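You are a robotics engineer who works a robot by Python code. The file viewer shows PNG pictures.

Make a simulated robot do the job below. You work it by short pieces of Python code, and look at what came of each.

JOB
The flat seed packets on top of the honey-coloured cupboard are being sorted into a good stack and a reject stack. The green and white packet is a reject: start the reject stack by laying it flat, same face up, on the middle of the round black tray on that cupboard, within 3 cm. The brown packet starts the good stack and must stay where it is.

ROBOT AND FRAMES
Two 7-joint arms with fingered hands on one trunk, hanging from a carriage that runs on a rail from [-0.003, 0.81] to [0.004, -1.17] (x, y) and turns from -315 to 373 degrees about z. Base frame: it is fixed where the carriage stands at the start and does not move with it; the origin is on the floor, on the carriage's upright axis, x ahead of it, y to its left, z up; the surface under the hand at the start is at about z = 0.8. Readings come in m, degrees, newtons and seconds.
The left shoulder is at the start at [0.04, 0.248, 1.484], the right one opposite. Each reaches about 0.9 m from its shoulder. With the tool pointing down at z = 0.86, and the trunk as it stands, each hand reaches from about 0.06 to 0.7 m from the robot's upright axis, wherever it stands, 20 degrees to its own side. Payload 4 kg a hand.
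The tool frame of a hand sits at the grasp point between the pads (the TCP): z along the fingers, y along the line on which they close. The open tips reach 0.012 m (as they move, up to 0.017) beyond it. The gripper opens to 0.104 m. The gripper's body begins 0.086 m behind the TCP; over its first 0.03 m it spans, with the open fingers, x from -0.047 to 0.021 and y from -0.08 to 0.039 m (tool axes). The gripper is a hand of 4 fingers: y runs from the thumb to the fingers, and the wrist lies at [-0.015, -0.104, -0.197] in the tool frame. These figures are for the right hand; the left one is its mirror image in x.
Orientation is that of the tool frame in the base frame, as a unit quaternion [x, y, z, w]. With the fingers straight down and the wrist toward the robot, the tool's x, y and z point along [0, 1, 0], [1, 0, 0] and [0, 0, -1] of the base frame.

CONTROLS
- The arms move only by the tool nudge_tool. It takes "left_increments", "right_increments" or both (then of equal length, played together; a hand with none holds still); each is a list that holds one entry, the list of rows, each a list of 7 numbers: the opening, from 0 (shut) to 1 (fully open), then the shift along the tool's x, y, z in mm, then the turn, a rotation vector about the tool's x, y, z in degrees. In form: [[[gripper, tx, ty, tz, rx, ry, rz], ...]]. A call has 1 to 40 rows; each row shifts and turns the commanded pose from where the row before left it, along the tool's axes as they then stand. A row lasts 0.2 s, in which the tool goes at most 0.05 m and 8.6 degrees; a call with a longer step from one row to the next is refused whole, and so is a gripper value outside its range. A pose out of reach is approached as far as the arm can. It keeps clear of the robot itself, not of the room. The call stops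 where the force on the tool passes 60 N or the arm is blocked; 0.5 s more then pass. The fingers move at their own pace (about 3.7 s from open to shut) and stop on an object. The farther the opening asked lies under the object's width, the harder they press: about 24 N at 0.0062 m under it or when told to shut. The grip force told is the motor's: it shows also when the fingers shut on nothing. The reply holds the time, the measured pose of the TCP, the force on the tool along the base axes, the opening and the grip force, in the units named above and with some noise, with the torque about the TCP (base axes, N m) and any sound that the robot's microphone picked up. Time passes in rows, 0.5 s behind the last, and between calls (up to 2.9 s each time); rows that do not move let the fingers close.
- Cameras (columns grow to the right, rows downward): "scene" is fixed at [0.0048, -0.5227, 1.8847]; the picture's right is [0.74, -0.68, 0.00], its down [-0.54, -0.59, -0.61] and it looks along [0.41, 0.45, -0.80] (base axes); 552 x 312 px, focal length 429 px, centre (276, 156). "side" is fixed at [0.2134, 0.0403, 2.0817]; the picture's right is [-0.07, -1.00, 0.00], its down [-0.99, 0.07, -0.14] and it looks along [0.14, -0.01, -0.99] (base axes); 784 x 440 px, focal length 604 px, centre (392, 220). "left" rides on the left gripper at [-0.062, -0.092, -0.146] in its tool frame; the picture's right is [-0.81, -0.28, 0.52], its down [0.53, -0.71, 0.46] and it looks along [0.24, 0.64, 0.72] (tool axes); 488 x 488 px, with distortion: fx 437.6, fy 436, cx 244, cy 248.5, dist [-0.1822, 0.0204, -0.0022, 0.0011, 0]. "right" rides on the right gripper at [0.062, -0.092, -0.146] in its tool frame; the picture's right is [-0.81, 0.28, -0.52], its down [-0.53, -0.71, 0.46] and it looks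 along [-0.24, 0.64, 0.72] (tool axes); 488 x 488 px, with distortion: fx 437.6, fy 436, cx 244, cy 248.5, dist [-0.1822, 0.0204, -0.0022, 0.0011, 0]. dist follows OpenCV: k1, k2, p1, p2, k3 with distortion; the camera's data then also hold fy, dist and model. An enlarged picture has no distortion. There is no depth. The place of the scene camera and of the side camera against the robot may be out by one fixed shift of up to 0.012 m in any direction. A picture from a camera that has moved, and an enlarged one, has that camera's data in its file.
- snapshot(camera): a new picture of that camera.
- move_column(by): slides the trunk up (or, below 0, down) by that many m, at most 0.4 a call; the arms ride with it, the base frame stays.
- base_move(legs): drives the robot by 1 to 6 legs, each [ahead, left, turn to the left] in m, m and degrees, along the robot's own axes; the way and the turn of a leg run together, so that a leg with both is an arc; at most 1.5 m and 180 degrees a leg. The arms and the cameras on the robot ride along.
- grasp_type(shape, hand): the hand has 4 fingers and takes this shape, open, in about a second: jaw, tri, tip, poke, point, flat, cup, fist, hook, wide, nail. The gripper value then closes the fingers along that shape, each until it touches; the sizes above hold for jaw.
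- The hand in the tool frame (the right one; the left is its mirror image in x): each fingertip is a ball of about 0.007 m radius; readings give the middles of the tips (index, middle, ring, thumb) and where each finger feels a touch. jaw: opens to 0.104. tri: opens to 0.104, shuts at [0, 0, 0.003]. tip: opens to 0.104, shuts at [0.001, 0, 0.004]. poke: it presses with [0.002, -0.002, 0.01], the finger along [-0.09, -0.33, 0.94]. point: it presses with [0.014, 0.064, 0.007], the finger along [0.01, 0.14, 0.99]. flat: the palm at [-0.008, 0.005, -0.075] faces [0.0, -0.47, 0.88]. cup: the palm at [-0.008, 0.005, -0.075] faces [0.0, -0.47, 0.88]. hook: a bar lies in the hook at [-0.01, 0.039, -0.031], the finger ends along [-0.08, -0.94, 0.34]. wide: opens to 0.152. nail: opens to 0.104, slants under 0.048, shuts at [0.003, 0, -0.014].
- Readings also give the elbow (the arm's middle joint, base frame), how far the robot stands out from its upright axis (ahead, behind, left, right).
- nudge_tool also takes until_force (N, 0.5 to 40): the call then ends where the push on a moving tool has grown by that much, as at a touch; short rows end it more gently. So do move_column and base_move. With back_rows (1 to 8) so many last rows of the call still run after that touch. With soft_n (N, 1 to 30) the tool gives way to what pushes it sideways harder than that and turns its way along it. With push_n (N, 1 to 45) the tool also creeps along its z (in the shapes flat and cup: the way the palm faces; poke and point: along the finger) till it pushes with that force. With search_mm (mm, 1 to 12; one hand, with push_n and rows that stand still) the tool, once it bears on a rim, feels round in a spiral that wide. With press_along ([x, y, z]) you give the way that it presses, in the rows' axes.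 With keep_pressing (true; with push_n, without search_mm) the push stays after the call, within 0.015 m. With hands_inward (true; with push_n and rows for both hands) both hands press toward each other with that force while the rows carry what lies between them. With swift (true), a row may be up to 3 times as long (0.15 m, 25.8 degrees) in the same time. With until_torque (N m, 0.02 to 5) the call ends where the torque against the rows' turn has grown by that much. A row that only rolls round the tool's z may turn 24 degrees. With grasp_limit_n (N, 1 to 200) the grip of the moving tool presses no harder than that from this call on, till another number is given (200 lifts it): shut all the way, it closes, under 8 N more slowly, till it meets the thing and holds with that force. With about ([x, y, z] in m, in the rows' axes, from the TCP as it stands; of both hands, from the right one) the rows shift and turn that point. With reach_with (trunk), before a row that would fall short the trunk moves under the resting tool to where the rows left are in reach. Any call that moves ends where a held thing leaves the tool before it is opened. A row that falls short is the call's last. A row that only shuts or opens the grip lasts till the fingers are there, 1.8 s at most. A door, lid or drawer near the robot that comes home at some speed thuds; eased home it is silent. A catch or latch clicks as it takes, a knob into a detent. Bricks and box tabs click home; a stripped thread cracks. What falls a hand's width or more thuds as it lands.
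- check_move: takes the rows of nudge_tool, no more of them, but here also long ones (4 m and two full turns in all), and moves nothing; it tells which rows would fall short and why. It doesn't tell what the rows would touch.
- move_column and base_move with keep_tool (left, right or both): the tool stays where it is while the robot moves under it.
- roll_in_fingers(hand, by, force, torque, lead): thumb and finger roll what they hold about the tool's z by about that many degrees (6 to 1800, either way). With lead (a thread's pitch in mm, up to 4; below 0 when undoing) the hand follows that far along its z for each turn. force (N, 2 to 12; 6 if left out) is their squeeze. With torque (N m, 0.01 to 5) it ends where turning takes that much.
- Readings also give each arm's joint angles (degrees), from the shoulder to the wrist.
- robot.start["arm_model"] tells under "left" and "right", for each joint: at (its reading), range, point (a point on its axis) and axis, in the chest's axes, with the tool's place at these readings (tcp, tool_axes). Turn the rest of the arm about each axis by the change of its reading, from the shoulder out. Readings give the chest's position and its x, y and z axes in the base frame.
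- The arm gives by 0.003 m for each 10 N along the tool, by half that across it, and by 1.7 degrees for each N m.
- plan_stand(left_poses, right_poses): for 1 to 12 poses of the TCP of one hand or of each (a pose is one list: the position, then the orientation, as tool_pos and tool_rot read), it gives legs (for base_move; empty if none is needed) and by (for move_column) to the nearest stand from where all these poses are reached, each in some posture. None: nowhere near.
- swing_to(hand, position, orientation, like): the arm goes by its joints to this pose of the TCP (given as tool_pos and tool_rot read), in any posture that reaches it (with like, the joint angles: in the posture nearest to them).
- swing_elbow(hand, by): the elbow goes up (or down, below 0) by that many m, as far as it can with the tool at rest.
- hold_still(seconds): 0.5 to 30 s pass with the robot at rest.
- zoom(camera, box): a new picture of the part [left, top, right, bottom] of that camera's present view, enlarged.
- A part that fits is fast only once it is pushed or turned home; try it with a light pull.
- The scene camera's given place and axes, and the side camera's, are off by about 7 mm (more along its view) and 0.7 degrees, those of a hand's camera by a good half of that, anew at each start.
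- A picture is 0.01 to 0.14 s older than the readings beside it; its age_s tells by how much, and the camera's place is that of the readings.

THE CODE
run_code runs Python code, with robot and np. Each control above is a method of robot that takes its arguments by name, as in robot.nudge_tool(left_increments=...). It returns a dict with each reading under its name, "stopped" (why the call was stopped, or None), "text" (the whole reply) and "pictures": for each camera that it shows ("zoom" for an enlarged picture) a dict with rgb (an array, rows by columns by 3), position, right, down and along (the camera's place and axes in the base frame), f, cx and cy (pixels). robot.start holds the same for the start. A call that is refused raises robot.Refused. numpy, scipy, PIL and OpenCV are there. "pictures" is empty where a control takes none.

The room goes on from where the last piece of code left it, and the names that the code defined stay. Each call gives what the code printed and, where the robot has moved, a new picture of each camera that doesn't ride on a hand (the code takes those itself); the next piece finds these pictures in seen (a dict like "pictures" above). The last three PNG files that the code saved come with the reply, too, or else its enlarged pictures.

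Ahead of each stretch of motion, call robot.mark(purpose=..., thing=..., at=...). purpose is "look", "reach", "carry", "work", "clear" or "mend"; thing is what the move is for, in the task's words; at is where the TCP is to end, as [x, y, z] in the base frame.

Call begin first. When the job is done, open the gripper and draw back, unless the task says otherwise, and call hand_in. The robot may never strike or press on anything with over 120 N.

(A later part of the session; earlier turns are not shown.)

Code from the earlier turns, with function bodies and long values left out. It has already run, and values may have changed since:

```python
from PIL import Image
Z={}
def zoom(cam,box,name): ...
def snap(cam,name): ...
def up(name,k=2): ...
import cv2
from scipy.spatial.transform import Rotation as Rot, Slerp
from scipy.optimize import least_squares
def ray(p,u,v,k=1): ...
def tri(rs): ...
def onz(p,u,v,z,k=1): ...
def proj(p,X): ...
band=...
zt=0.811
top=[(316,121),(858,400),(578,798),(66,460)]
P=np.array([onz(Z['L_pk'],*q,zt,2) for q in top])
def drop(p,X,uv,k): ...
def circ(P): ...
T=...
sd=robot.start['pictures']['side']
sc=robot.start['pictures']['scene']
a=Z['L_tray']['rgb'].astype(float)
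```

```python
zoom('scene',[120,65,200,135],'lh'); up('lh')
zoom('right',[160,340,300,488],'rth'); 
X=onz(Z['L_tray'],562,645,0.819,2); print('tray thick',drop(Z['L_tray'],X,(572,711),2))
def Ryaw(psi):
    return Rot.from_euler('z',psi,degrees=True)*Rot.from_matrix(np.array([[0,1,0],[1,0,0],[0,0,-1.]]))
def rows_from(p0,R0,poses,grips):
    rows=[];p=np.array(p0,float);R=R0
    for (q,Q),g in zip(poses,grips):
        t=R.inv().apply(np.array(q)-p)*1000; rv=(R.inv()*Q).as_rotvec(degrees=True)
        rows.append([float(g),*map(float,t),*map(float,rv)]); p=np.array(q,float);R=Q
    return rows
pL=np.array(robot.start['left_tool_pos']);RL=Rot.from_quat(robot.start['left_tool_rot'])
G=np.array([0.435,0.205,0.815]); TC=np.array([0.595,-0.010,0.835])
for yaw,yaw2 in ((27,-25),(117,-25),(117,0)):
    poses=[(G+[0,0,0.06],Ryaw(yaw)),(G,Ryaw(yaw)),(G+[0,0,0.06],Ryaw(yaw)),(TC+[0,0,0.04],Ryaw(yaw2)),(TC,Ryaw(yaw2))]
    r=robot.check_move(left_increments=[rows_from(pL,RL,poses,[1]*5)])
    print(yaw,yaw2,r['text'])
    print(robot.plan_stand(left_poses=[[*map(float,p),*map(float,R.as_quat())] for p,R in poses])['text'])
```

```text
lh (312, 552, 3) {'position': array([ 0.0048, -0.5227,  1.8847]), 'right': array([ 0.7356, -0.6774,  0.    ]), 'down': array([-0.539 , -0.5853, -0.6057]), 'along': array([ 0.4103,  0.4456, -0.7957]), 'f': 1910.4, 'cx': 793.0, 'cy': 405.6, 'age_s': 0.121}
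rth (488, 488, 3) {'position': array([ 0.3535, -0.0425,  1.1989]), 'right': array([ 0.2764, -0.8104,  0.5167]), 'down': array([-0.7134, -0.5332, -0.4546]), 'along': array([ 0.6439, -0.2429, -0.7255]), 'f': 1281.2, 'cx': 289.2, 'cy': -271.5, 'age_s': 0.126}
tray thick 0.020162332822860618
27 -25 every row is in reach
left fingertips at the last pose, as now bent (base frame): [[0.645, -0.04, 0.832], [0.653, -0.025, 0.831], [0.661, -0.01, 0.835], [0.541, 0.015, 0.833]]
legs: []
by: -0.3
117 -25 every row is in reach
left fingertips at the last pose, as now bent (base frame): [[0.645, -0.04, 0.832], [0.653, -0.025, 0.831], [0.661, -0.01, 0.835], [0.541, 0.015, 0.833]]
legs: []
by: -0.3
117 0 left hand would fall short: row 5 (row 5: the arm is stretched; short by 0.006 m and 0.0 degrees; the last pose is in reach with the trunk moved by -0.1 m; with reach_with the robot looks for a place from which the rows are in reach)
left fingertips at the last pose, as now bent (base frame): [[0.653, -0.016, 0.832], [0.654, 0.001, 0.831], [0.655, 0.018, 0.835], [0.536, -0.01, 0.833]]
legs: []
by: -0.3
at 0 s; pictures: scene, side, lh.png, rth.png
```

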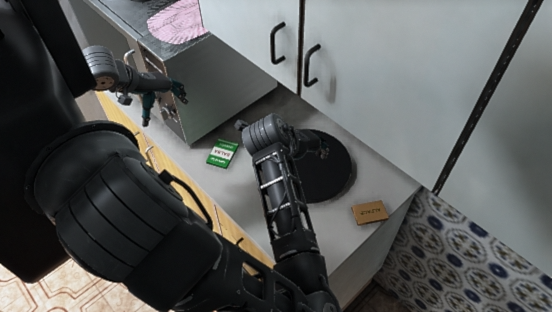

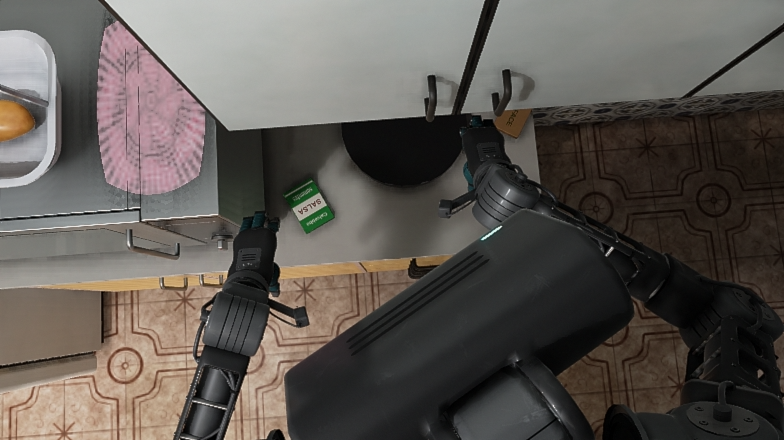

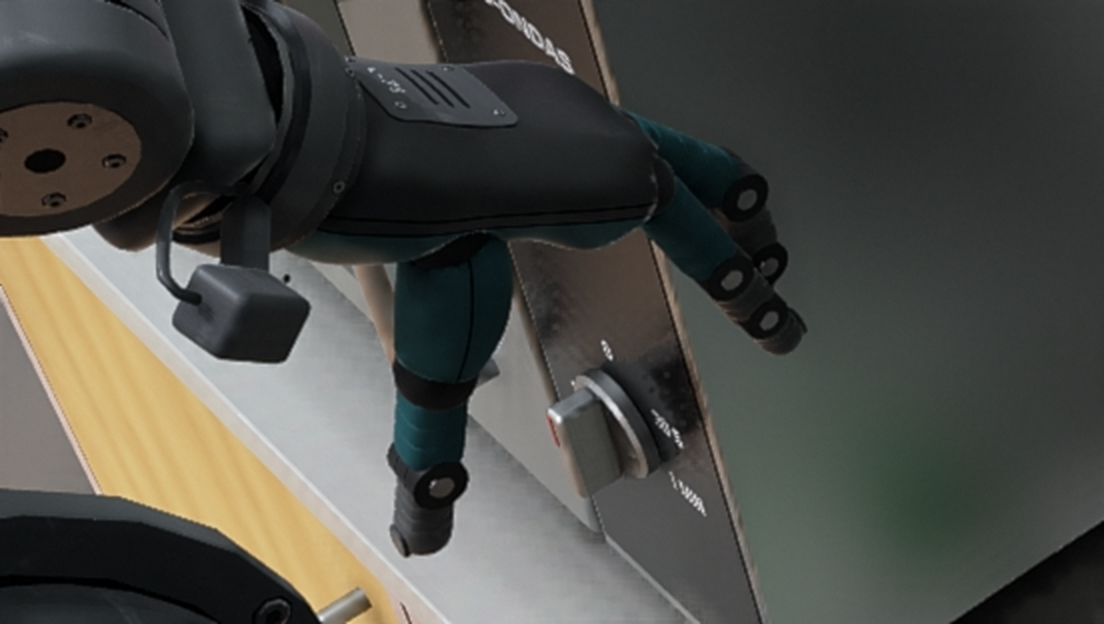

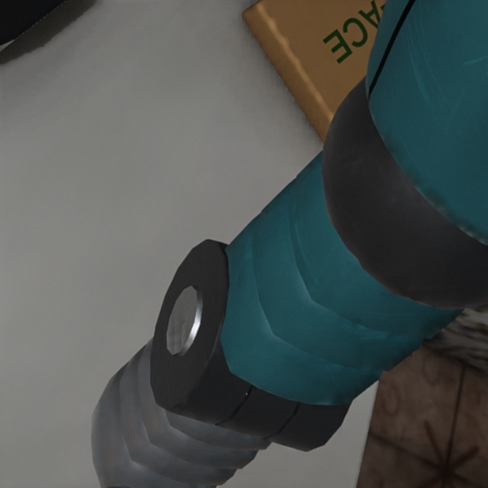

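```python
AM=robot.start['arm_model']
def fk(hand,q,chest=np.array([0.0008,-0.0006,1.4833])):
    m=AM[hand]; R=Rot.identity(); t=np.zeros(3); pts=[]
    for i in range(7):
        p=np.array(m['point'][i]); a=np.array(m['axis'][i]); a=a/np.linalg.norm(a)
        pts.append(R.apply(p)+t+chest)
        Ri=Rot.from_rotvec(a*np.radians(q[i]-m['at'][i]))
        t=R.apply(p-Ri.apply(p))+t; R=R*Ri
    return R.apply(m['tcp'])+t+chest, R*Rot.from_matrix(np.array(m['tool_axes']).T), np.array(pts)
def ik(hand,p,R,q0):
    rg=np.array(AM[hand]['range'])
    def f(q):
        a,B,_=fk(hand,q); return np.r_[(a-p)*1000,(R.inv()*B).as_rotvec(degrees=True)*3,(q-q0)*0.02]
    s=least_squares(f,np.clip(q0,rg[:,0]+.01,rg[:,1]-.01),bounds=(rg[:,0],rg[:,1])); return s.x,np.linalg.norm(s.fun[:6])
def boxd(P,lo,hi):
    return np.linalg.norm(np.maximum(np.maximum(np.array(lo)-P,P-np.array(hi)),0),axis=-1)
def spheres(hand,p,R,el):
    s=-1 if hand=='left' else 1
    L=[([0.006,.059,.003],.009),([-.011,.063,-.01],.011),([-.028,.06,0],.009),([-.035,.05,-.04],.012),([0.01,.05,-.04],.012),([0,-.06,.002],.009),([0,-.04,-.04],.014),
       ([-.012,.015,-.09],.04),([-.012,-.03,-.115],.042),([-.015,-.07,-.155],.045),([-.015,-.104,-.197],.06),([.062,-.092,-.146],.028)]
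    C=[p+R.apply(np.array(c)*[s,1,1]) for c,_ in L]; r=[x for _,x in L]
    w=C[10]
    for t in np.linspace(.15,1,7): C.append(w+(el-w)*t); r.append(.045+.02*t)
    return np.array(C),np.array(r)
CR,rR=spheres('right',np.array(robot.start['right_tool_pos']),Rot.from_quat(robot.start['right_tool_rot']),np.array(robot.start['right_elbow']))
def audit(poses,q,every=2):
    for i,(p,R) in enumerate(poses):
        q,e=ik('left',p,R,q); el=fk('left',q)[2][3]
        C,r=spheres('left',p,R,el)
        ov=(boxd(C,[.365,.295,.8],[.8,.9,1.17])-r).min(); kn=(boxd(C,[.325,.32,.8],[.4,.9,1.17])-r).min()
        wc=(boxd(C,[.45,-1,1.22],[.8,.265,2])-r).min()
        rh=(np.linalg.norm(C[:,None]-CR[None],axis=2)-r[:,None]-rR[None]).min()
        if i%every==0 or i==len(poses)-1: print(i,p.round(3),q.round(0),'err %.1f oven %.3f knob %.3f wall %.3f right %.3f'%(e,ov,kn,wc,rh),el.round(2))
    return q
def bez(P,t):
    P=[np.array(x,float) for x in P]
    while len(P)>1: P=[a+(b-a)*t for a,b in zip(P[:-1],P[1:])]
    return P[0]
def ease(n,ramp=3):
    w=np.minimum(np.minimum(np.arange(1,n+1),np.arange(n,0,-1))/ (ramp+0.5),1); return np.cumsum(w)/w.sum()
H=np.array([0.435,0.204,0.865])
ts=ease(19)
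app=[(bez([pL,[0.34,0.18,0.99],[0.43,0.19,0.94],H],t),Ryaw(117*t)) for t in ts]
q=audit(app,np.array(AM['left']['at']))
q=audit([(G,Ryaw(117))],q)
car=[(bez([G+[0,0,.04],[0.45,0.17,0.88],[0.56,0.10,0.88],TC+[0,0,.025]],t),Ryaw(117-147*t)) for t in ease(24)]
q=audit(car+[(TC,Ryaw(-30))],q)
print(robot.check_move(left_increments=[rows_from(pL,RL,app,[.88]*len(app))])['text'])
```

```text
0 [0.31  0.234 1.065] [-39.  23.  -6. 143.  -2. -67.  27.] err 0.0 oven 0.013 knob 0.033 wall 0.101 right 0.196 [-0.12  0.37  1.23]
2 [0.32  0.221 1.046] [-36.  15. -11. 138. -14. -69.  33.] err 0.0 oven 0.017 knob 0.042 wall 0.105 right 0.161 [-0.12  0.33  1.21]
4 [0.337 0.208 1.019] [-31.   5. -15. 131. -29. -71.  44.] err 0.0 oven 0.022 knob 0.047 wall 0.112 right 0.119 [-0.1   0.27  1.19]
6 [0.357 0.199 0.995] [-26.  -4. -16. 122. -40. -74.  55.] err 0.0 oven 0.025 knob 0.050 wall 0.118 right 0.095 [-0.08  0.22  1.18]
8 [0.377 0.195 0.971] [-20. -10. -14. 112. -48. -78.  67.] err 0.0 oven 0.026 knob 0.051 wall 0.094 right 0.084 [-0.04  0.18  1.18]
10 [0.396 0.193 0.948] [-14. -16. -11. 101. -54. -82.  79.] err 0.0 oven 0.027 knob 0.052 wall 0.069 right 0.067 [-0.    0.15  1.17]
12 [0.413 0.194 0.925] [ -6. -19.  -6.  90. -57. -86.  92.] err 0.0 oven 0.026 knob 0.051 wall 0.057 right 0.072 [0.04 0.14 1.18]
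14 [0.426 0.198 0.9  ] [  3. -21.   0.  77. -58. -90. 105.] err 0.0 oven 0.025 knob 0.051 wall 0.065 right 0.090 [0.08 0.13 1.18]
16 [0.434 0.202 0.877] [ 10. -22.   7.  65. -57. -92. 118.] err 0.0 oven 0.027 knob 0.052 wall 0.086 right 0.097 [0.13 0.13 1.19]
18 [0.435 0.204 0.865] [ 14. -21.  10.  59. -56. -93. 124.] err 0.0 oven 0.027 knob 0.053 wall 0.090 right 0.100 [0.14 0.13 1.2 ]
0 [0.435 0.205 0.815] [ 20. -18.  12.  42. -54. -85. 133.] err 0.0 oven 0.026 knob 0.052 wall 0.112 right 0.116 [0.18 0.15 1.2 ]
0 [0.436 0.204 0.856] [ 14. -21.   9.  58. -55. -91. 124.] err 0.0 oven 0.026 knob 0.053 wall 0.097 right 0.103 [0.15 0.14 1.2 ]
2 [0.44  0.196 0.861] [ 11. -21.   5.  61. -56. -88. 117.] err 0.0 oven 0.030 knob 0.056 wall 0.102 right 0.099 [0.13 0.14 1.19]
4 [0.45  0.184 0.866] [  8. -20.  -0.  65. -57. -84. 107.] err 0.0 oven 0.038 knob 0.071 wall 0.098 right 0.094 [0.11 0.14 1.18]
6 [0.464 0.169 0.87 ] [  6. -18.  -5.  68. -56. -78.  98.] err 0.0 oven 0.051 knob 0.090 wall 0.095 right 0.091 [0.1  0.14 1.18]
8 [0.48  0.153 0.873] [  5. -16.  -9.  70. -54. -73.  88.] err 0.0 oven 0.066 knob 0.116 wall 0.093 right 0.091 [0.1  0.15 1.18]
10 [0.498 0.135 0.874] [  5. -14. -12.  70. -50. -66.  78.] err 0.0 oven 0.087 knob 0.149 wall 0.092 right 0.092 [0.1  0.16 1.17]
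12 [0.517 0.115 0.874] [  6. -12. -15.  69. -44. -60.  68.] err 0.0 oven 0.110 knob 0.153 wall 0.091 right 0.080 [0.1  0.17 1.17]
14 [0.536 0.093 0.874] [  9.  -9. -17.  67. -37. -54.  56.] err 0.0 oven 0.135 knob 0.142 wall 0.090 right 0.072 [0.12 0.19 1.17]
16 [0.554 0.07  0.872] [ 12.  -7. -21.  63. -28. -47.  44.] err 0.0 oven 0.124 knob 0.129 wall 0.091 right 0.067 [0.14 0.2  1.18]
18 [0.571 0.044 0.869] [ 18.  -6. -25.  57. -16. -41.  30.] err 0.0 oven 0.109 knob 0.113 wall 0.088 right 0.064 [0.17 0.2  1.19]
20 [0.585 0.016 0.864] [ 25.  -5. -29.  47.  -1. -35.  14.] err 0.0 oven 0.097 knob 0.100 wall 0.075 right 0.061 [0.2 0.2 1.2]
22 [ 0.594 -0.006  0.861] [ 31.  -7. -33.  37.  13. -30.  -2.] err 0.0 oven 0.093 knob 0.098 wall 0.057 right 0.059 [0.23 0.19 1.22]
24 [ 0.595 -0.01   0.835] [ 41. -14. -29.  11.  25. -17. -18.] err 1.3 oven 0.113 knob 0.129 wall 0.039 right 0.072 [0.27 0.16 1.27]
every row is in reach
left fingertips at the last pose, as now bent (base frame): [[0.414, 0.259, 0.862], [0.398, 0.252, 0.861], [0.383, 0.245, 0.865], [0.462, 0.152, 0.863]]
at 0 s; pictures: scene, side
```

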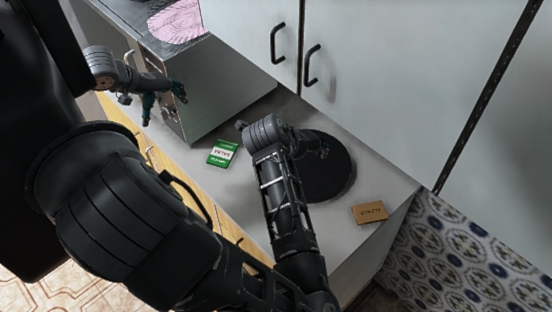

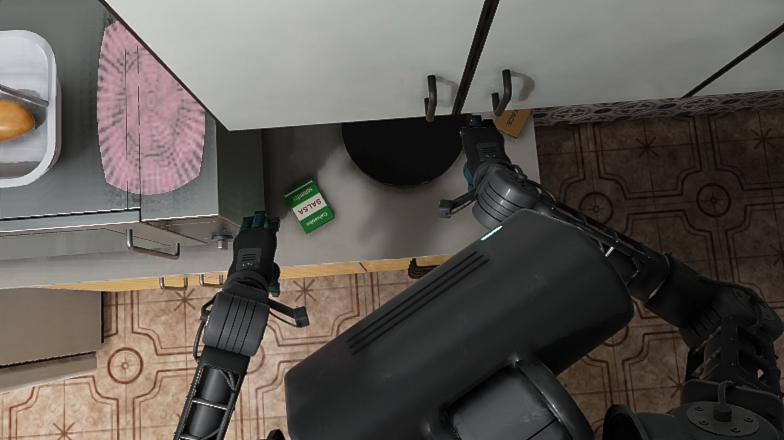

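```python
robot.mark(purpose='reach',thing='green and white packet',at=[0.435,0.204,0.816])
r=robot.move_column(by=-0.05)
print(r['text'])
p0=np.array(r['left_tool_pos']);R0=Rot.from_quat(r['left_tool_rot'])
H=np.array([0.435,0.204,0.855])
app=[(bez([p0,[0.335,0.18,0.96],[0.43,0.185,0.92],H],t),Ryaw(117*t)) for t in ease(19)]
rows=rows_from(p0,R0,app,[.85]*len(app))
c=robot.check_move(left_increments=[rows]); print(c['text'])
if c['text'].startswith('every row') and not r['stopped']:
    r=robot.nudge_tool(left_increments=[rows]); print(r['text'])
    cmd=app[-1]
    snap('left','L1')
```

```text
time: 1.2
left_tool_pos: [0.3087, 0.2372, 1.0189]
left_tool_rot: [0.707, 0.707, 0.0, 0.0]
left_ft_force: [0.2, 0.0, 0.4]
left_ft_torque: [0.0, 0.02, -0.02]
left_finger_gap: 0.1038
left_grip_force: 0.0
left_shape: jaw
left_fingertips: [[-0.0067, 0.0579, 0.0028], [0.0108, 0.0586, 0.0041], [0.0278, 0.0594, -0.0001], [-0.0005, -0.0592, 0.0027]]
left_joint angles: [-39.1, 25.1, -5.2, 143.4, 0.8, -65.9, 25.3]
left_elbow: [-0.1226, 0.3841, 1.1874]
right_tool_pos: [0.4491, -0.105, 1.003]
right_tool_rot: [0.707, 0.707, 0.001, -0.001]
right_ft_force: [0.1, -0.2, -1.0]
right_ft_torque: [-0.02, 0.0, -0.01]
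right_finger_gap: 0.1036
right_grip_force: 0.0
right_shape: jaw
right_fingertips: [[0.0058, 0.0584, 0.0031], [-0.0115, 0.0583, 0.0045], [-0.0284, 0.0591, 0.0002], [0.0002, -0.0594, 0.0018]]
right_joint angles: [19.7, 35.3, -54.6, 117.5, 4.5, -79.0, 60.8]
right_elbow: [0.1531, -0.4146, 1.1746]
trunk travel left (down, up): [-0.556, 0.207]
robot x, y, heading: [0.0021, 0.0005, 0.0]
stands out: [0.524, 0.197, 0.453, 0.493]
chest position: [0.0007, 0.0003, 1.4348]
chest axes: [[1.0, 0.0, 0.0], [0.0, 1.0, 0.0], [0.0, 0.0, 1.0]]
every row is in reach
left fingertips at the last pose, as now bent (base frame): [[0.413, 0.258, 0.853], [0.398, 0.252, 0.852], [0.382, 0.245, 0.856], [0.461, 0.151, 0.854]]
time: 5.4
left_tool_pos: [0.435, 0.2026, 0.8569]
left_tool_rot: [-0.233, 0.972, 0.001, 0.001]
left_ft_force: [0.3, 0.3, -0.6]
left_ft_torque: [0.01, 0.0, 0.03]
left_finger_gap: 0.0895
left_grip_force: 0.1
left_shape: jaw
left_fingertips: [[-0.0061, 0.0505, 0.0041], [0.0112, 0.0508, 0.0044], [0.0265, 0.0525, 0.0011], [-0.0007, -0.0519, 0.0026]]
left_joint angles: [14.6, -1.1, -23.2, 69.0, -20.2, -110.6, 136.2]
left_elbow: [0.1492, 0.2294, 1.1271]
right_tool_pos: [0.4473, -0.1062, 1.003]
right_tool_rot: [0.707, 0.707, 0.001, -0.001]
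right_ft_force: [0.2, -0.1, -0.3]
right_ft_torque: [0.03, -0.05, 0.02]
right_finger_gap: 0.1036
right_grip_force: 0.1
right_shape: jaw
right_fingertips: [[0.0058, 0.0584, 0.0031], [-0.0115, 0.0583, 0.0045], [-0.0284, 0.0591, 0.0002], [0.0002, -0.0594, 0.0018]]
right_joint angles: [19.6, 35.3, -54.6, 117.5, 4.4, -78.9, 60.8]
right_elbow: [0.1498, -0.4147, 1.1756]
left joints allow a turn about the tool's z of: [170.0, -50.0]
trunk travel left (down, up): [-0.556, 0.207]
robot x, y, heading: [0.0021, 0.0005, 0.0]
stands out: [0.559, 0.094, 0.31, 0.493]
chest position: [0.0007, 0.0004, 1.4349]
chest axes: [[1.0, 0.0, 0.0], [0.0, 1.0, 0.0001], [0.0, -0.0001, 1.0]]
L1 (488, 488, 3) {'position': array([0.5335, 0.1487, 1.004 ]), 'right': array([ 0.8481,  0.1255, -0.5148]), 'down': array([-0.1488, -0.8761, -0.4586]), 'along': array([-0.5086,  0.4655, -0.7244]), 'f': 437.6, 'cx': 244.0, 'cy': 248.5, 'fy': 436.0, 'dist': array([-0.1822,  0.0204, -0.0022,  0.0011,  0.    ]), 'model': 'radial', 'age_s': 0.111}
at 5 s; pictures: scene, side, L1.png
```

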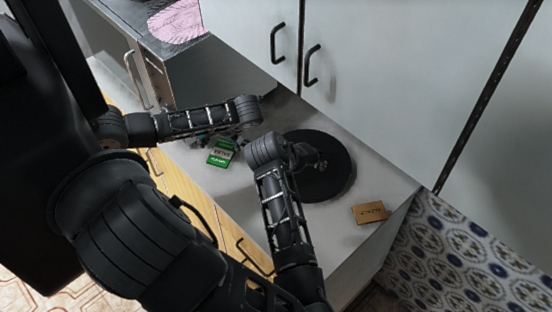

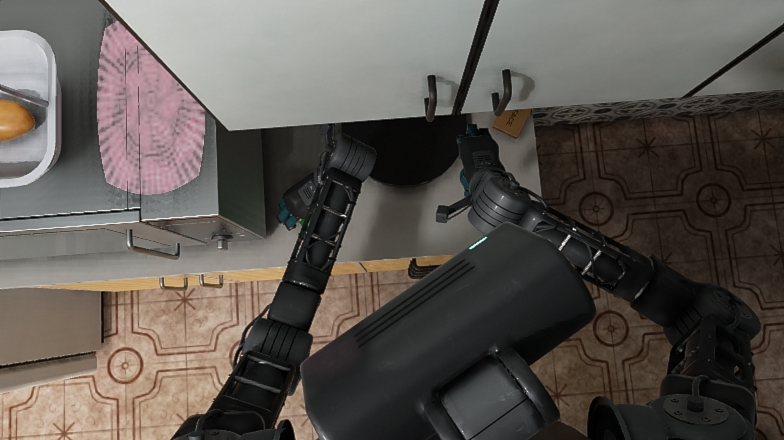

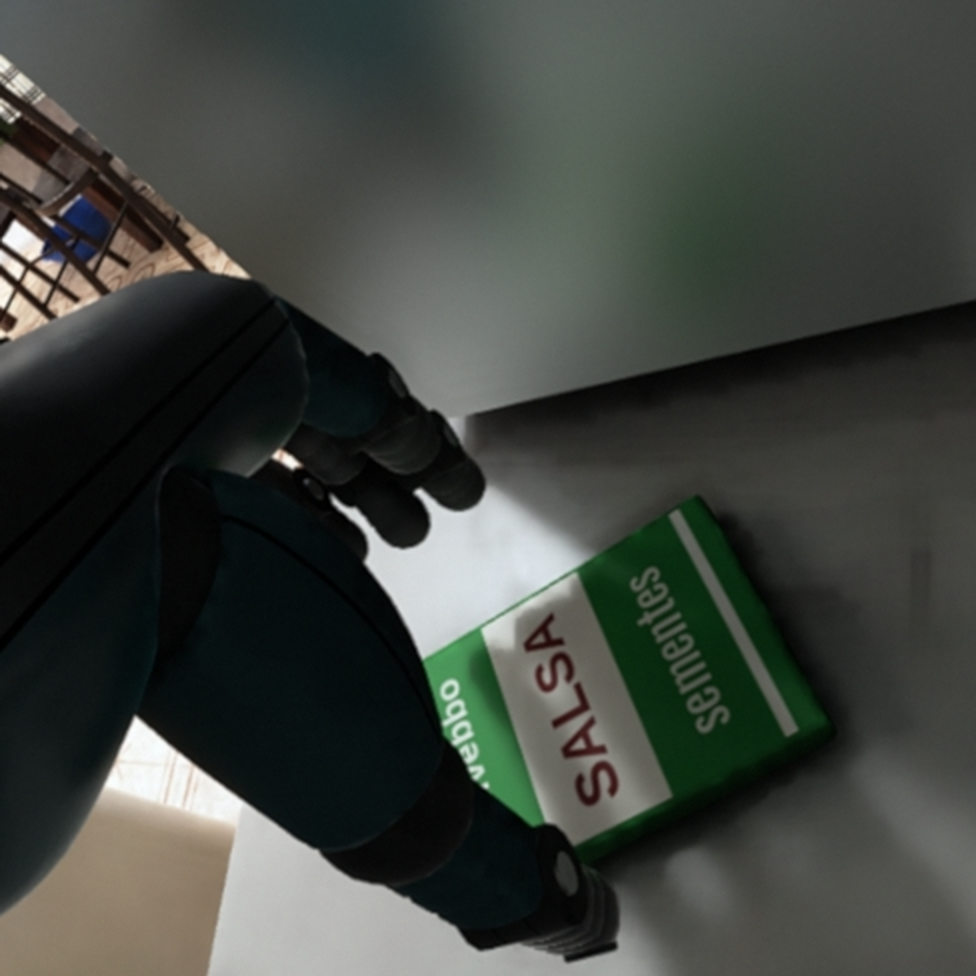

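```python
b1={0:(671,796),2:(481,628),3:(577,573)}
for i in b1:
    print(i,tri([ray(Z['L1'],*b1[i],2),ray(Z['L_pk'],*band['L_pk'][i],2)]), tri([ray(Z['L1'],*b1[i],2)]+[ray(Z[n],*band[n][i],2) for n in band]))
for z in (0.808,0.811,0.814):
    Q={i:onz(Z['L1'],*b1[i],z,2) for i in b1}
    d=Q[3]-Q[0]
    print(z,(Q[0]+Q[2])/2,np.linalg.norm(d),np.linalg.norm(Q[3]-Q[2]),np.degrees(np.arctan2(d[1],d[0])))
pm=np.array(r['left_tool_pos']);Rm=Rot.from_quat(r['left_tool_rot'])
tips=pm+Rm.apply(r['left_fingertips']); print(tips, proj(Z['L1'],tips)*2)
print('oven',onz(Z['L1'],470,414,.8,2),onz(Z['L1'],970,302,.8,2))
zoom('scene',[180,105,260,175],'sc1'); up('sc1')
print(proj(Z['sc1'],tips)*2)
```

```text
0 (array([0.4612, 0.1831, 0.8135]), [0.0004, 0.0004]) (array([0.4629, 0.1809, 0.814 ]), [0.0027, 0.0026, 0.0032, 0.0057])
2 (array([0.4033, 0.2285, 0.8129]), [0.0005, 0.0005]) (array([0.405 , 0.2259, 0.8137]), [0.0027, 0.0029, 0.0034, 0.0054])
3 (array([0.4317, 0.2425, 0.8128]), [0.0002, 0.0002]) (array([0.4331, 0.2399, 0.814 ]), [0.002, 0.003, 0.0035, 0.0054])
0.808 [0.4296 0.2078 0.808 ] 0.06767152005759502 0.03230109327507749 116.38615553024202
0.811 [0.4312 0.2069 0.811 ] 0.06663573148528489 0.03180668878617325 116.38615553024205
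0.814 [0.4328 0.206  0.814 ] 0.06559994291297483 0.03131228429726899 116.38615553024205
[[0.4175 0.2504 0.8529]
 [0.402  0.2428 0.8525]
 [0.3876 0.2374 0.8558]
 [0.4592 0.1567 0.8542]] [[456.4311 486.7554]
 [401.8286 522.9241]
 [346.1579 543.5288]
 [572.0765 900.3307]]
oven [0.3777 0.315  0.8   ] [0.5397 0.315  0.8   ]
sc1 (312, 552, 3) {'position': array([ 0.0048, -0.5227,  1.8847]), 'right': array([ 0.7356, -0.6774,  0.    ]), 'down': array([-0.539 , -0.5853, -0.6057]), 'along': array([ 0.4103,  0.4456, -0.7957]), 'f': 1910.4, 'cx': 525.6, 'cy': 227.3, 'age_s': 0.106}
[[421.2782 311.5078]
 [398.5756 348.032 ]
 [373.0207 373.2148]
 [683.5207 400.9786]]
at 5 s; pictures: sc1.png
```

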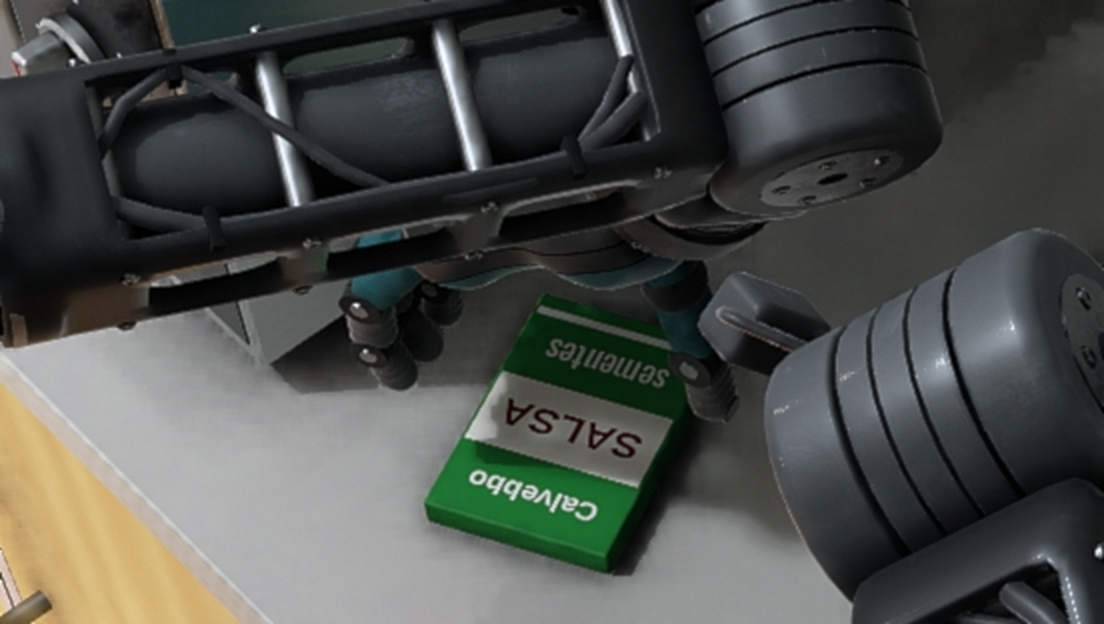

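```python
def brief(r):
    print('stopped',r['stopped'])
    for l in r['text'].split('\n'):
        if not l.startswith('right') and not l.startswith(('chest axes','stands','robot x')): print(l)
Rg=Ryaw(116.7)*Rot.from_euler('x',-0.9,degrees=True)
gx,gy=0.4358,0.2078
zs=[0.848,0.838,0.828,0.822,0.819]+list(np.arange(0.8175,0.8074,-0.001))
poses=[(np.array([gx,gy,z]),Rg) for z in zs]
poses[0]=(np.array([(gx+pm[0])/2,(gy+pm[1])/2,zs[0]]),Ryaw(116.85)*Rot.from_euler('x',-0.45,degrees=True))
rows=rows_from(pm,cmd[1],poses,[.85]*len(poses))
robot.mark(purpose='reach',thing='green and white packet',at=[gx,gy,0.813])
r=robot.nudge_tool(left_increments=[rows],until_force=2.0); brief(r)
snap('left','L2'); zoom('scene',[190,120,260,175],'sc2'); up('sc2')
```

```text
stopped stopped in row 14 (left hand): the force on the tool changed by as much as was asked; the commanded pose now lies on the row's line, as far along as the tool got
time: 9.3
left_tool_pos: [0.4352, 0.21, 0.8104]
left_tool_rot: [-0.23, 0.973, 0.007, -0.002]
left_ft_force: [0.7, 0.4, 1.3]
left_ft_torque: [-0.02, -0.01, 0.02]
left_finger_gap: 0.0894
left_grip_force: 0.1
left_shape: jaw
left_fingertips: [[-0.0061, 0.0505, 0.0041], [0.0112, 0.0508, 0.0044], [0.0265, 0.0525, 0.0011], [-0.0007, -0.0519, 0.0026]]
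left_touch: [-, -, -, [0.0009, -0.0521, 0.0102]]
left_joint angles: [17.8, -0.4, -26.3, 57.4, -16.1, -103.3, 140.4]
left_elbow: [0.1642, 0.2337, 1.1326]
left joints allow a turn about the tool's z of: [170.0, -50.0]
trunk travel left (down, up): [-0.557, 0.206]
chest position: [0.0007, 0.0003, 1.4353]
stopped in row 14 (left hand): the force on the tool changed by as much as was asked; the commanded pose now lies on the row's line, as far along as the tool got
L2 (488, 488, 3) {'position': array([0.5344, 0.1545, 0.9565]), 'right': array([ 0.8434,  0.1241, -0.5227]), 'down': array([-0.1585, -0.8721, -0.463 ]), 'along': array([-0.5133,  0.4733, -0.7159]), 'f': 437.6, 'cx': 244.0, 'cy': 248.5, 'fy': 436.0, 'dist': array([-0.1822,  0.0204, -0.0022,  0.0011,  0.    ]), 'model': 'radial', 'age_s': 0.117}
sc2 (312, 552, 3) {'position': array([ 0.0048, -0.5227,  1.8847]), 'right': array([ 0.7356, -0.6774,  0.    ]), 'down': array([-0.539 , -0.5853, -0.6057]), 'along': array([ 0.4103,  0.4456, -0.7957]), 'f': 2431.4, 'cx': 565.3, 'cy': 204.2, 'age_s': 0.112}
at 9 s; pictures: scene, side, L2.png, sc2.png
```

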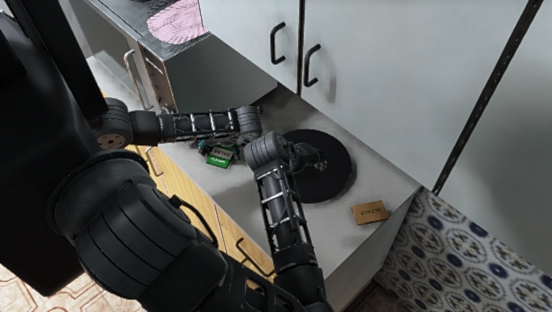

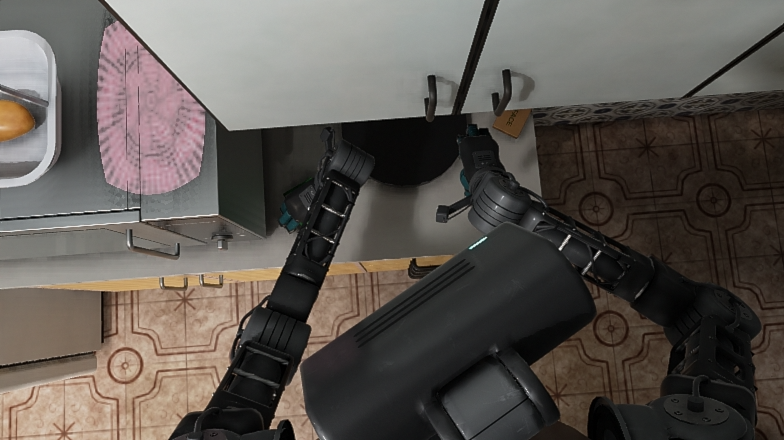

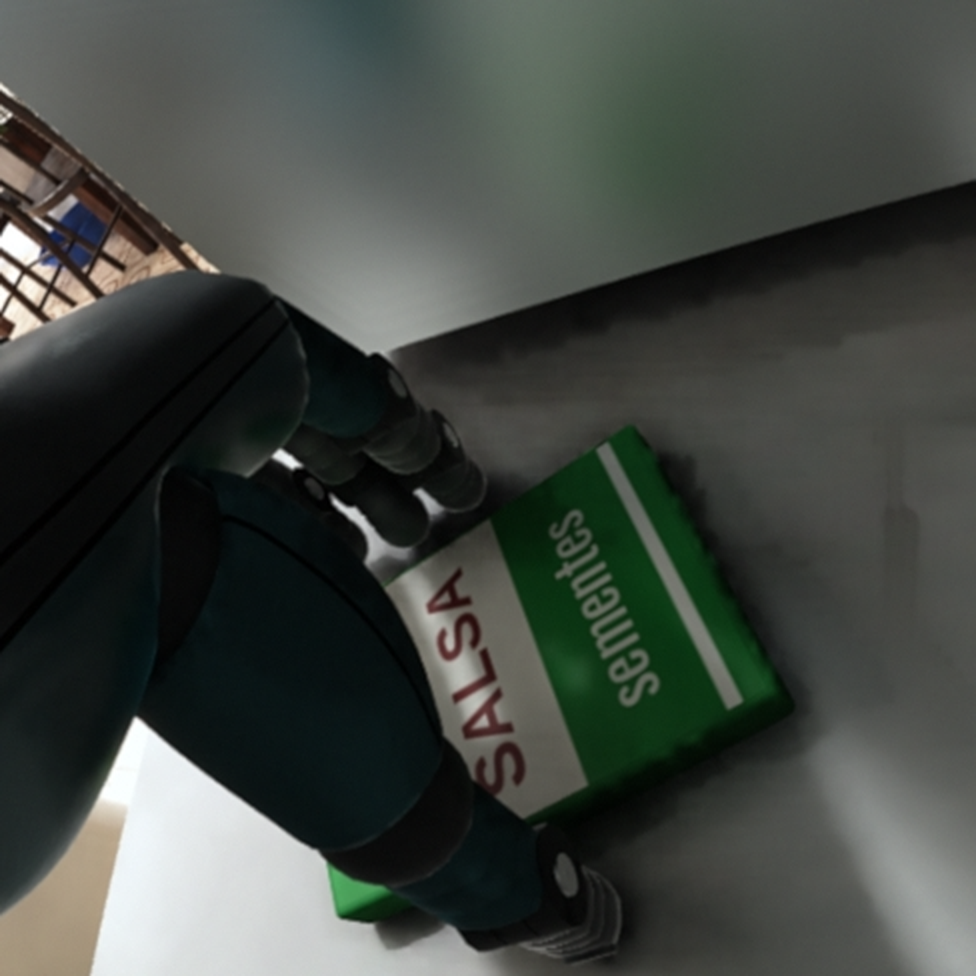

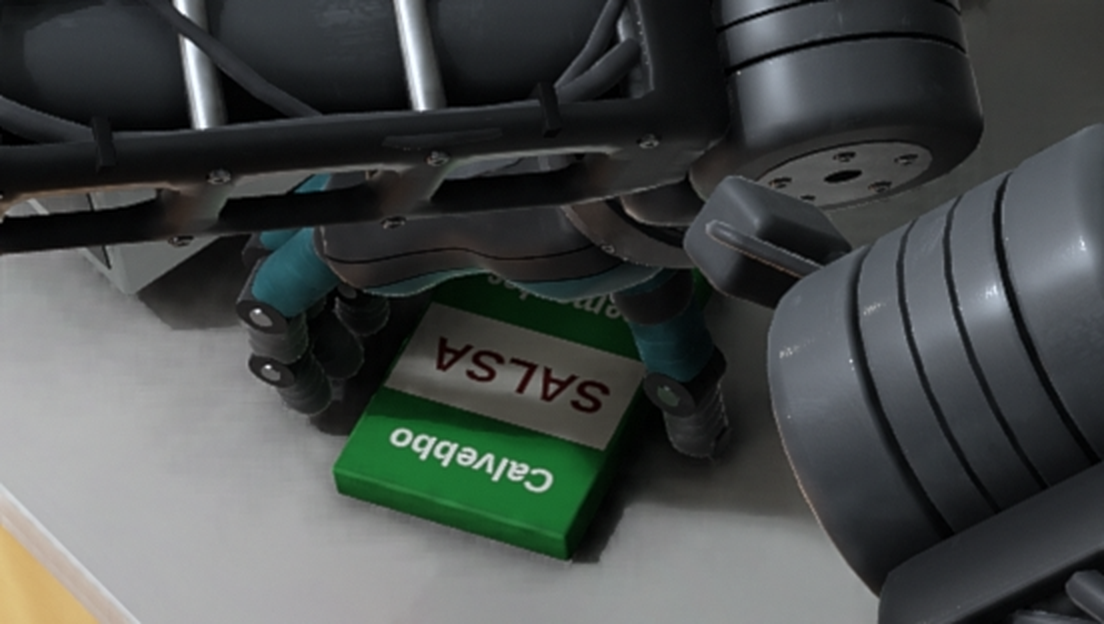

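```python
robot.mark(purpose='reach',thing='green and white packet',at=[0.4355,0.209,0.8115])
r=robot.nudge_tool(left_increments=[[[0,0,-1.0,-1.1,0,0,0],[0,0,0,0,0,0,0],[0,0,0,0,0,0,0],[0,0,0,0,0,0,0],[0,0,0,0,0,0,0]]],grasp_limit_n=8); brief(r)
snap('left','L3'); zoom('scene',[190,120,260,175],'sc3'); up('sc3')
```

```text
stopped None
time: 10.8
left_tool_pos: [0.4366, 0.2082, 0.8122]
left_tool_rot: [-0.231, 0.973, 0.007, -0.002]
left_ft_force: [0.2, -0.4, -0.4]
left_mean force: [-0.13, -0.08, 0.15]
left_ft_torque: [-0.05, -0.04, 0.02]
left_finger_gap: 0.0654
left_grip_force: 7.5
left_shape: jaw
left_fingertips: [[-0.0057, 0.0405, 0.0048], [0.0111, 0.0413, 0.004], [0.0287, 0.0412, 0.0003], [-0.0015, -0.0397, 0.0023]]
left_touch: [[-0.0058, 0.0363, 0.0047], [0.0108, 0.0347, 0.0042], [0.0262, 0.0348, 0.0002], [-0.0013, -0.0347, 0.0039]]
left_joint angles: [18.2, -0.6, -26.3, 57.0, -16.2, -103.4, 140.4]
left_elbow: [0.1652, 0.2315, 1.1324]
left joints allow a turn about the tool's z of: [170.0, -50.0]
trunk travel left (down, up): [-0.557, 0.206]
chest position: [0.0007, 0.0003, 1.4353]
L3 (488, 488, 3) {'position': array([0.5347, 0.1519, 0.9569]), 'right': array([ 0.8441,  0.1229, -0.5219]), 'down': array([-0.1609, -0.8705, -0.4652]), 'along': array([-0.5115,  0.4766, -0.715 ]), 'f': 437.6, 'cx': 244.0, 'cy': 248.5, 'fy': 436.0, 'dist': array([-0.1822,  0.0204, -0.0022,  0.0011,  0.    ]), 'model': 'radial', 'age_s': 0.11}
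sc3 (312, 552, 3) {'position': array([ 0.0048, -0.5227,  1.8847]), 'right': array([ 0.7356, -0.6774,  0.    ]), 'down': array([-0.539 , -0.5853, -0.6057]), 'along': array([ 0.4103,  0.4456, -0.7957]), 'f': 2431.4, 'cx': 565.3, 'cy': 204.2, 'age_s': 0.105}
at 11 s; pictures: scene, side, L3.png, sc3.png
```

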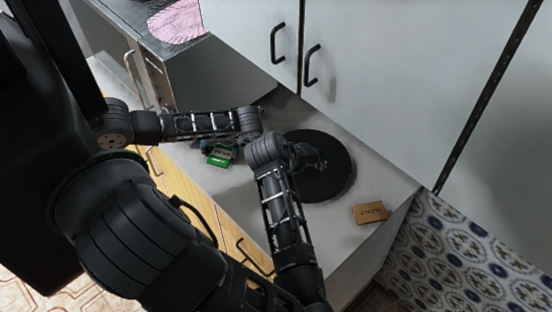

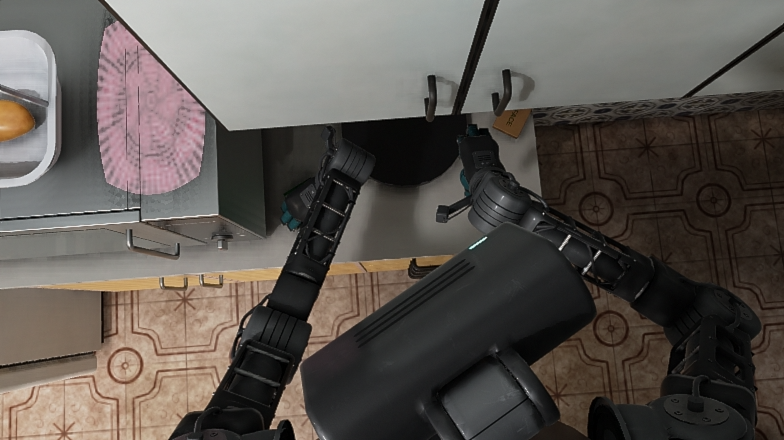

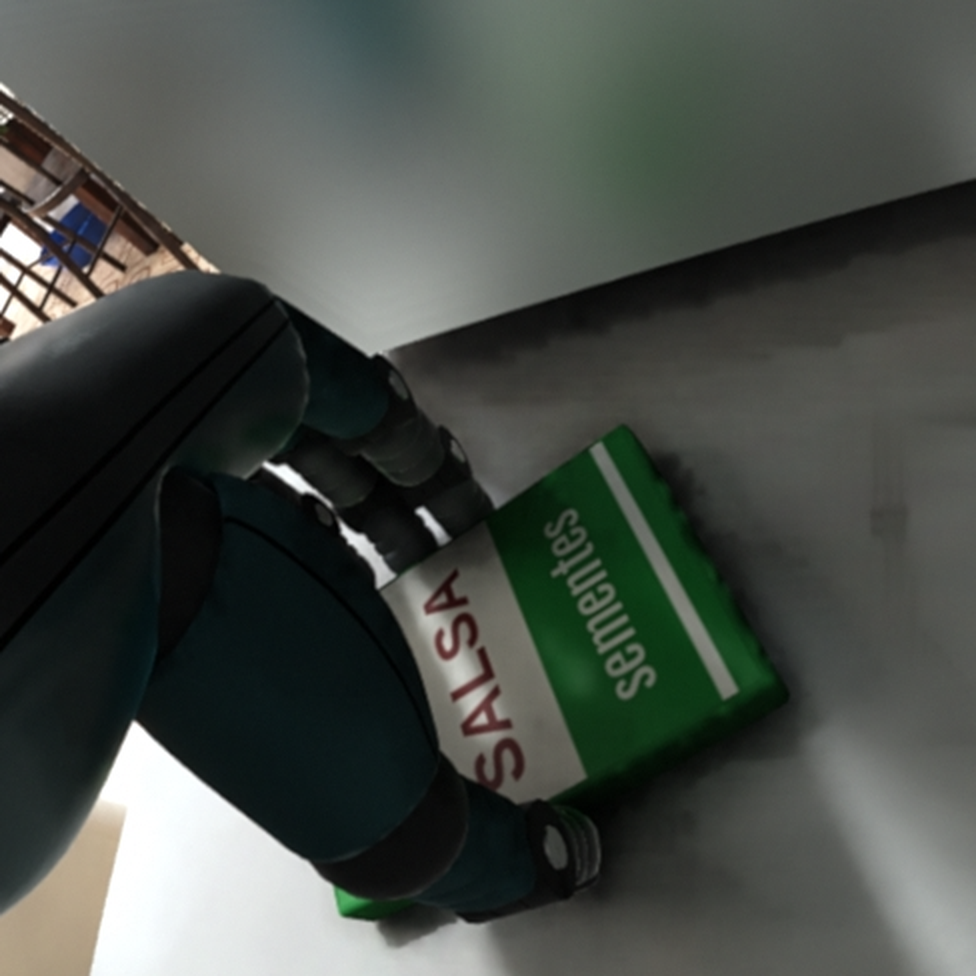

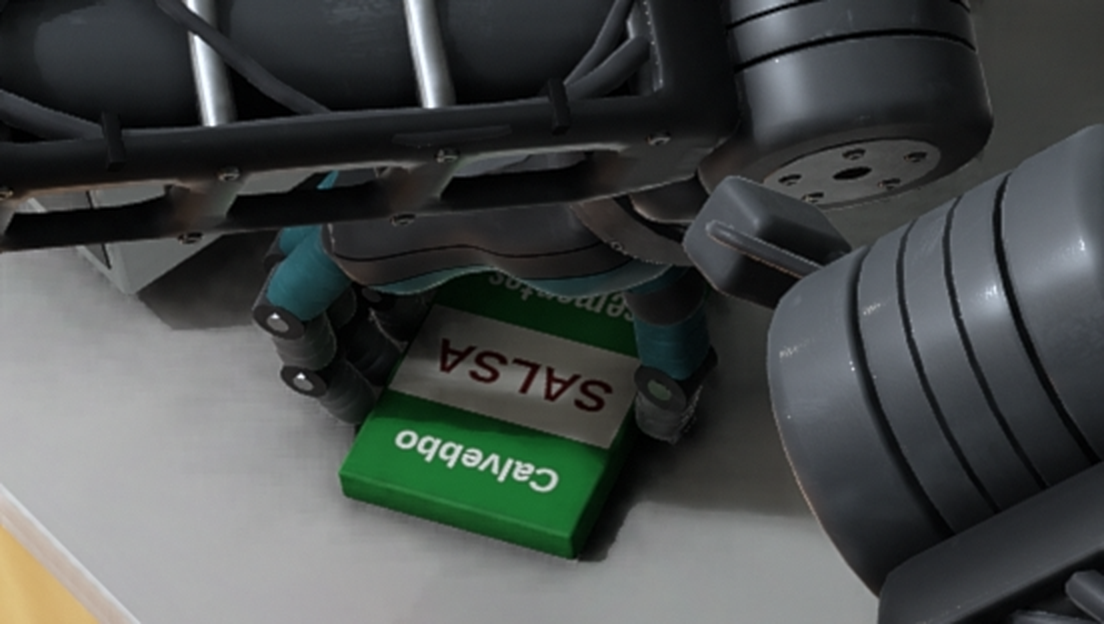

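```python
fk.__defaults__=(np.array(r['chest position']),)
CR,rR=spheres('right',np.array(r['right_tool_pos']),Rot.from_quat(r['right_tool_rot']),np.array(r['right_elbow']))
pm=np.array(r['left_tool_pos']);Rm=Rot.from_quat(r['left_tool_rot'])
tilt=Rot.from_euler('x',-0.9,degrees=True)
TCxy=np.array([0.595,-0.010])
def carry(yaw2):
    lift=[(pm+[0,0,dz],Rg) for dz in (0.003,0.009,0.018)]
    ts=ease(24,2)
    return lift+[(bez([pm+[0,0,.025],[0.437,0.205,0.895],[0.50,0.18,0.872],[0.58,0.10,0.87],[*TCxy,0.855]],t),Ryaw(116.7+(yaw2-116.7)*t)*tilt) for t in ts]
car=carry(-32)
audit(car+[(np.array([*TCxy,0.831]),car[-1][1])],np.array(r['left_joint angles']))
rows=rows_from(pm,Rg,car,[0]*len(car))
print(np.abs(np.array(rows)).max(0))
print(robot.check_move(left_increments=[rows+[[0,0,0,26,0,0,0]]])['text'])
p=snap('right','R1')
g=cv2.GaussianBlur(p['rgb'].max(2),(3,3),0)
m=(g<60).astype(np.uint8); n,lab=cv2.connectedComponents(m); u,v=proj(p,[*TCxy,.82])[0].astype(int)
cn=max(cv2.findContours((lab==lab[v,u]).astype(np.uint8),cv2.RETR_EXTERNAL,cv2.CHAIN_APPROX_NONE)[0],key=len)[:,0]
cn=cn[cn[:,0]>2][::5]
print(circ(np.array([onz(p,a+.5,b+.5,.8195) for a,b in cn])))
```

```text
0 [0.437 0.208 0.815] [  18.   -1.  -26.   58.  -16. -104.  140.] err 0.0 oven 0.022 knob 0.049 wall 0.135 right 0.135 [0.17 0.23 1.14]
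2 [0.437 0.208 0.83 ] [  17.    0.  -26.   62.  -16. -107.  139.] err 0.0 oven 0.022 knob 0.049 wall 0.126 right 0.133 [0.16 0.24 1.13]
4 [0.438 0.207 0.848] [  15.    3.  -30.   69.  -17. -108.  133.] err 0.0 oven 0.021 knob 0.046 wall 0.116 right 0.119 [0.15 0.25 1.13]
6 [0.444 0.203 0.861] [  14.    7.  -35.   76.  -17. -106.  124.] err 0.0 oven 0.019 knob 0.050 wall 0.104 right 0.100 [0.14 0.27 1.13]
8 [0.455 0.197 0.869] [  14.   11.  -39.   80.  -17. -102.  116.] err 0.0 oven 0.024 knob 0.061 wall 0.097 right 0.088 [0.14 0.29 1.13]
10 [0.469 0.187 0.873] [ 14.  14. -43.  83. -16. -97. 108.] err 0.0 oven 0.033 knob 0.068 wall 0.095 right 0.083 [0.14 0.3  1.13]
12 [0.487 0.173 0.875] [ 16.  16. -47.  84. -15. -90. 100.] err 0.0 oven 0.047 knob 0.060 wall 0.094 right 0.082 [0.15 0.32 1.14]
14 [0.506 0.156 0.874] [ 18.  18. -50.  83. -13. -82.  92.] err 0.0 oven 0.061 knob 0.051 wall 0.094 right 0.085 [0.16 0.33 1.14]
16 [0.526 0.135 0.872] [ 21.  19. -53.  81. -10. -73.  83.] err 0.0 oven 0.051 knob 0.040 wall 0.095 right 0.090 [0.17 0.33 1.15]
18 [0.546 0.11  0.869] [ 25.  19. -56.  78.  -6. -64.  73.] err 0.0 oven 0.040 knob 0.028 wall 0.096 right 0.088 [0.19 0.33 1.16]
20 [0.564 0.081 0.866] [ 29.  17. -59.  73.   0. -55.  63.] err 0.0 oven 0.032 knob 0.020 wall 0.094 right 0.079 [0.21 0.32 1.17]
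22 [0.579 0.049 0.862] [ 34.  15. -63.  66.   9. -46.  50.] err 0.0 oven 0.024 knob 0.013 wall 0.083 right 0.071 [0.23 0.31 1.18]
24 [0.591 0.013 0.858] [ 39.  11. -68.  58.  21. -37.  34.] err 0.0 oven 0.024 knob 0.014 wall 0.068 right 0.062 [0.25 0.28 1.19]
26 [ 0.595 -0.01   0.855] [ 42.   8. -71.  51.  32. -32.  21.] err 0.0 oven 0.026 knob 0.022 wall 0.058 right 0.054 [0.27 0.26 1.2 ]
27 [ 0.595 -0.01   0.831] [ 42.   4. -72.  43.  34. -27.  18.] err 0.0 oven 0.038 knob 0.036 wall 0.067 right 0.057 [0.27 0.24 1.2 ]
[ 0.     16.117  10.2815 10.9798  0.      0.1043  6.6376]
every row is in reach
left fingertips at the last pose, as now bent (base frame): [[0.626, -0.037, 0.825], [0.635, -0.023, 0.825], [0.644, -0.008, 0.829], [0.56, 0.009, 0.825]]
R1 (488, 488, 3) {'position': array([ 0.3528, -0.0428,  1.1481]), 'right': array([ 0.2752, -0.8104,  0.5173]), 'down': array([-0.7134, -0.5328, -0.4552]), 'along': array([ 0.6444, -0.2438, -0.7247]), 'f': 437.6, 'cx': 244.0, 'cy': 248.5, 'fy': 436.0, 'dist': array([-0.1822,  0.0204, -0.0022,  0.0011,  0.    ]), 'model': 'radial', 'age_s': 0.109}
(array([ 0.5874, -0.0097,  0.1328]), np.float64(0.005440100937445624))
at 11 s; pictures: scene, side, R1.png
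```

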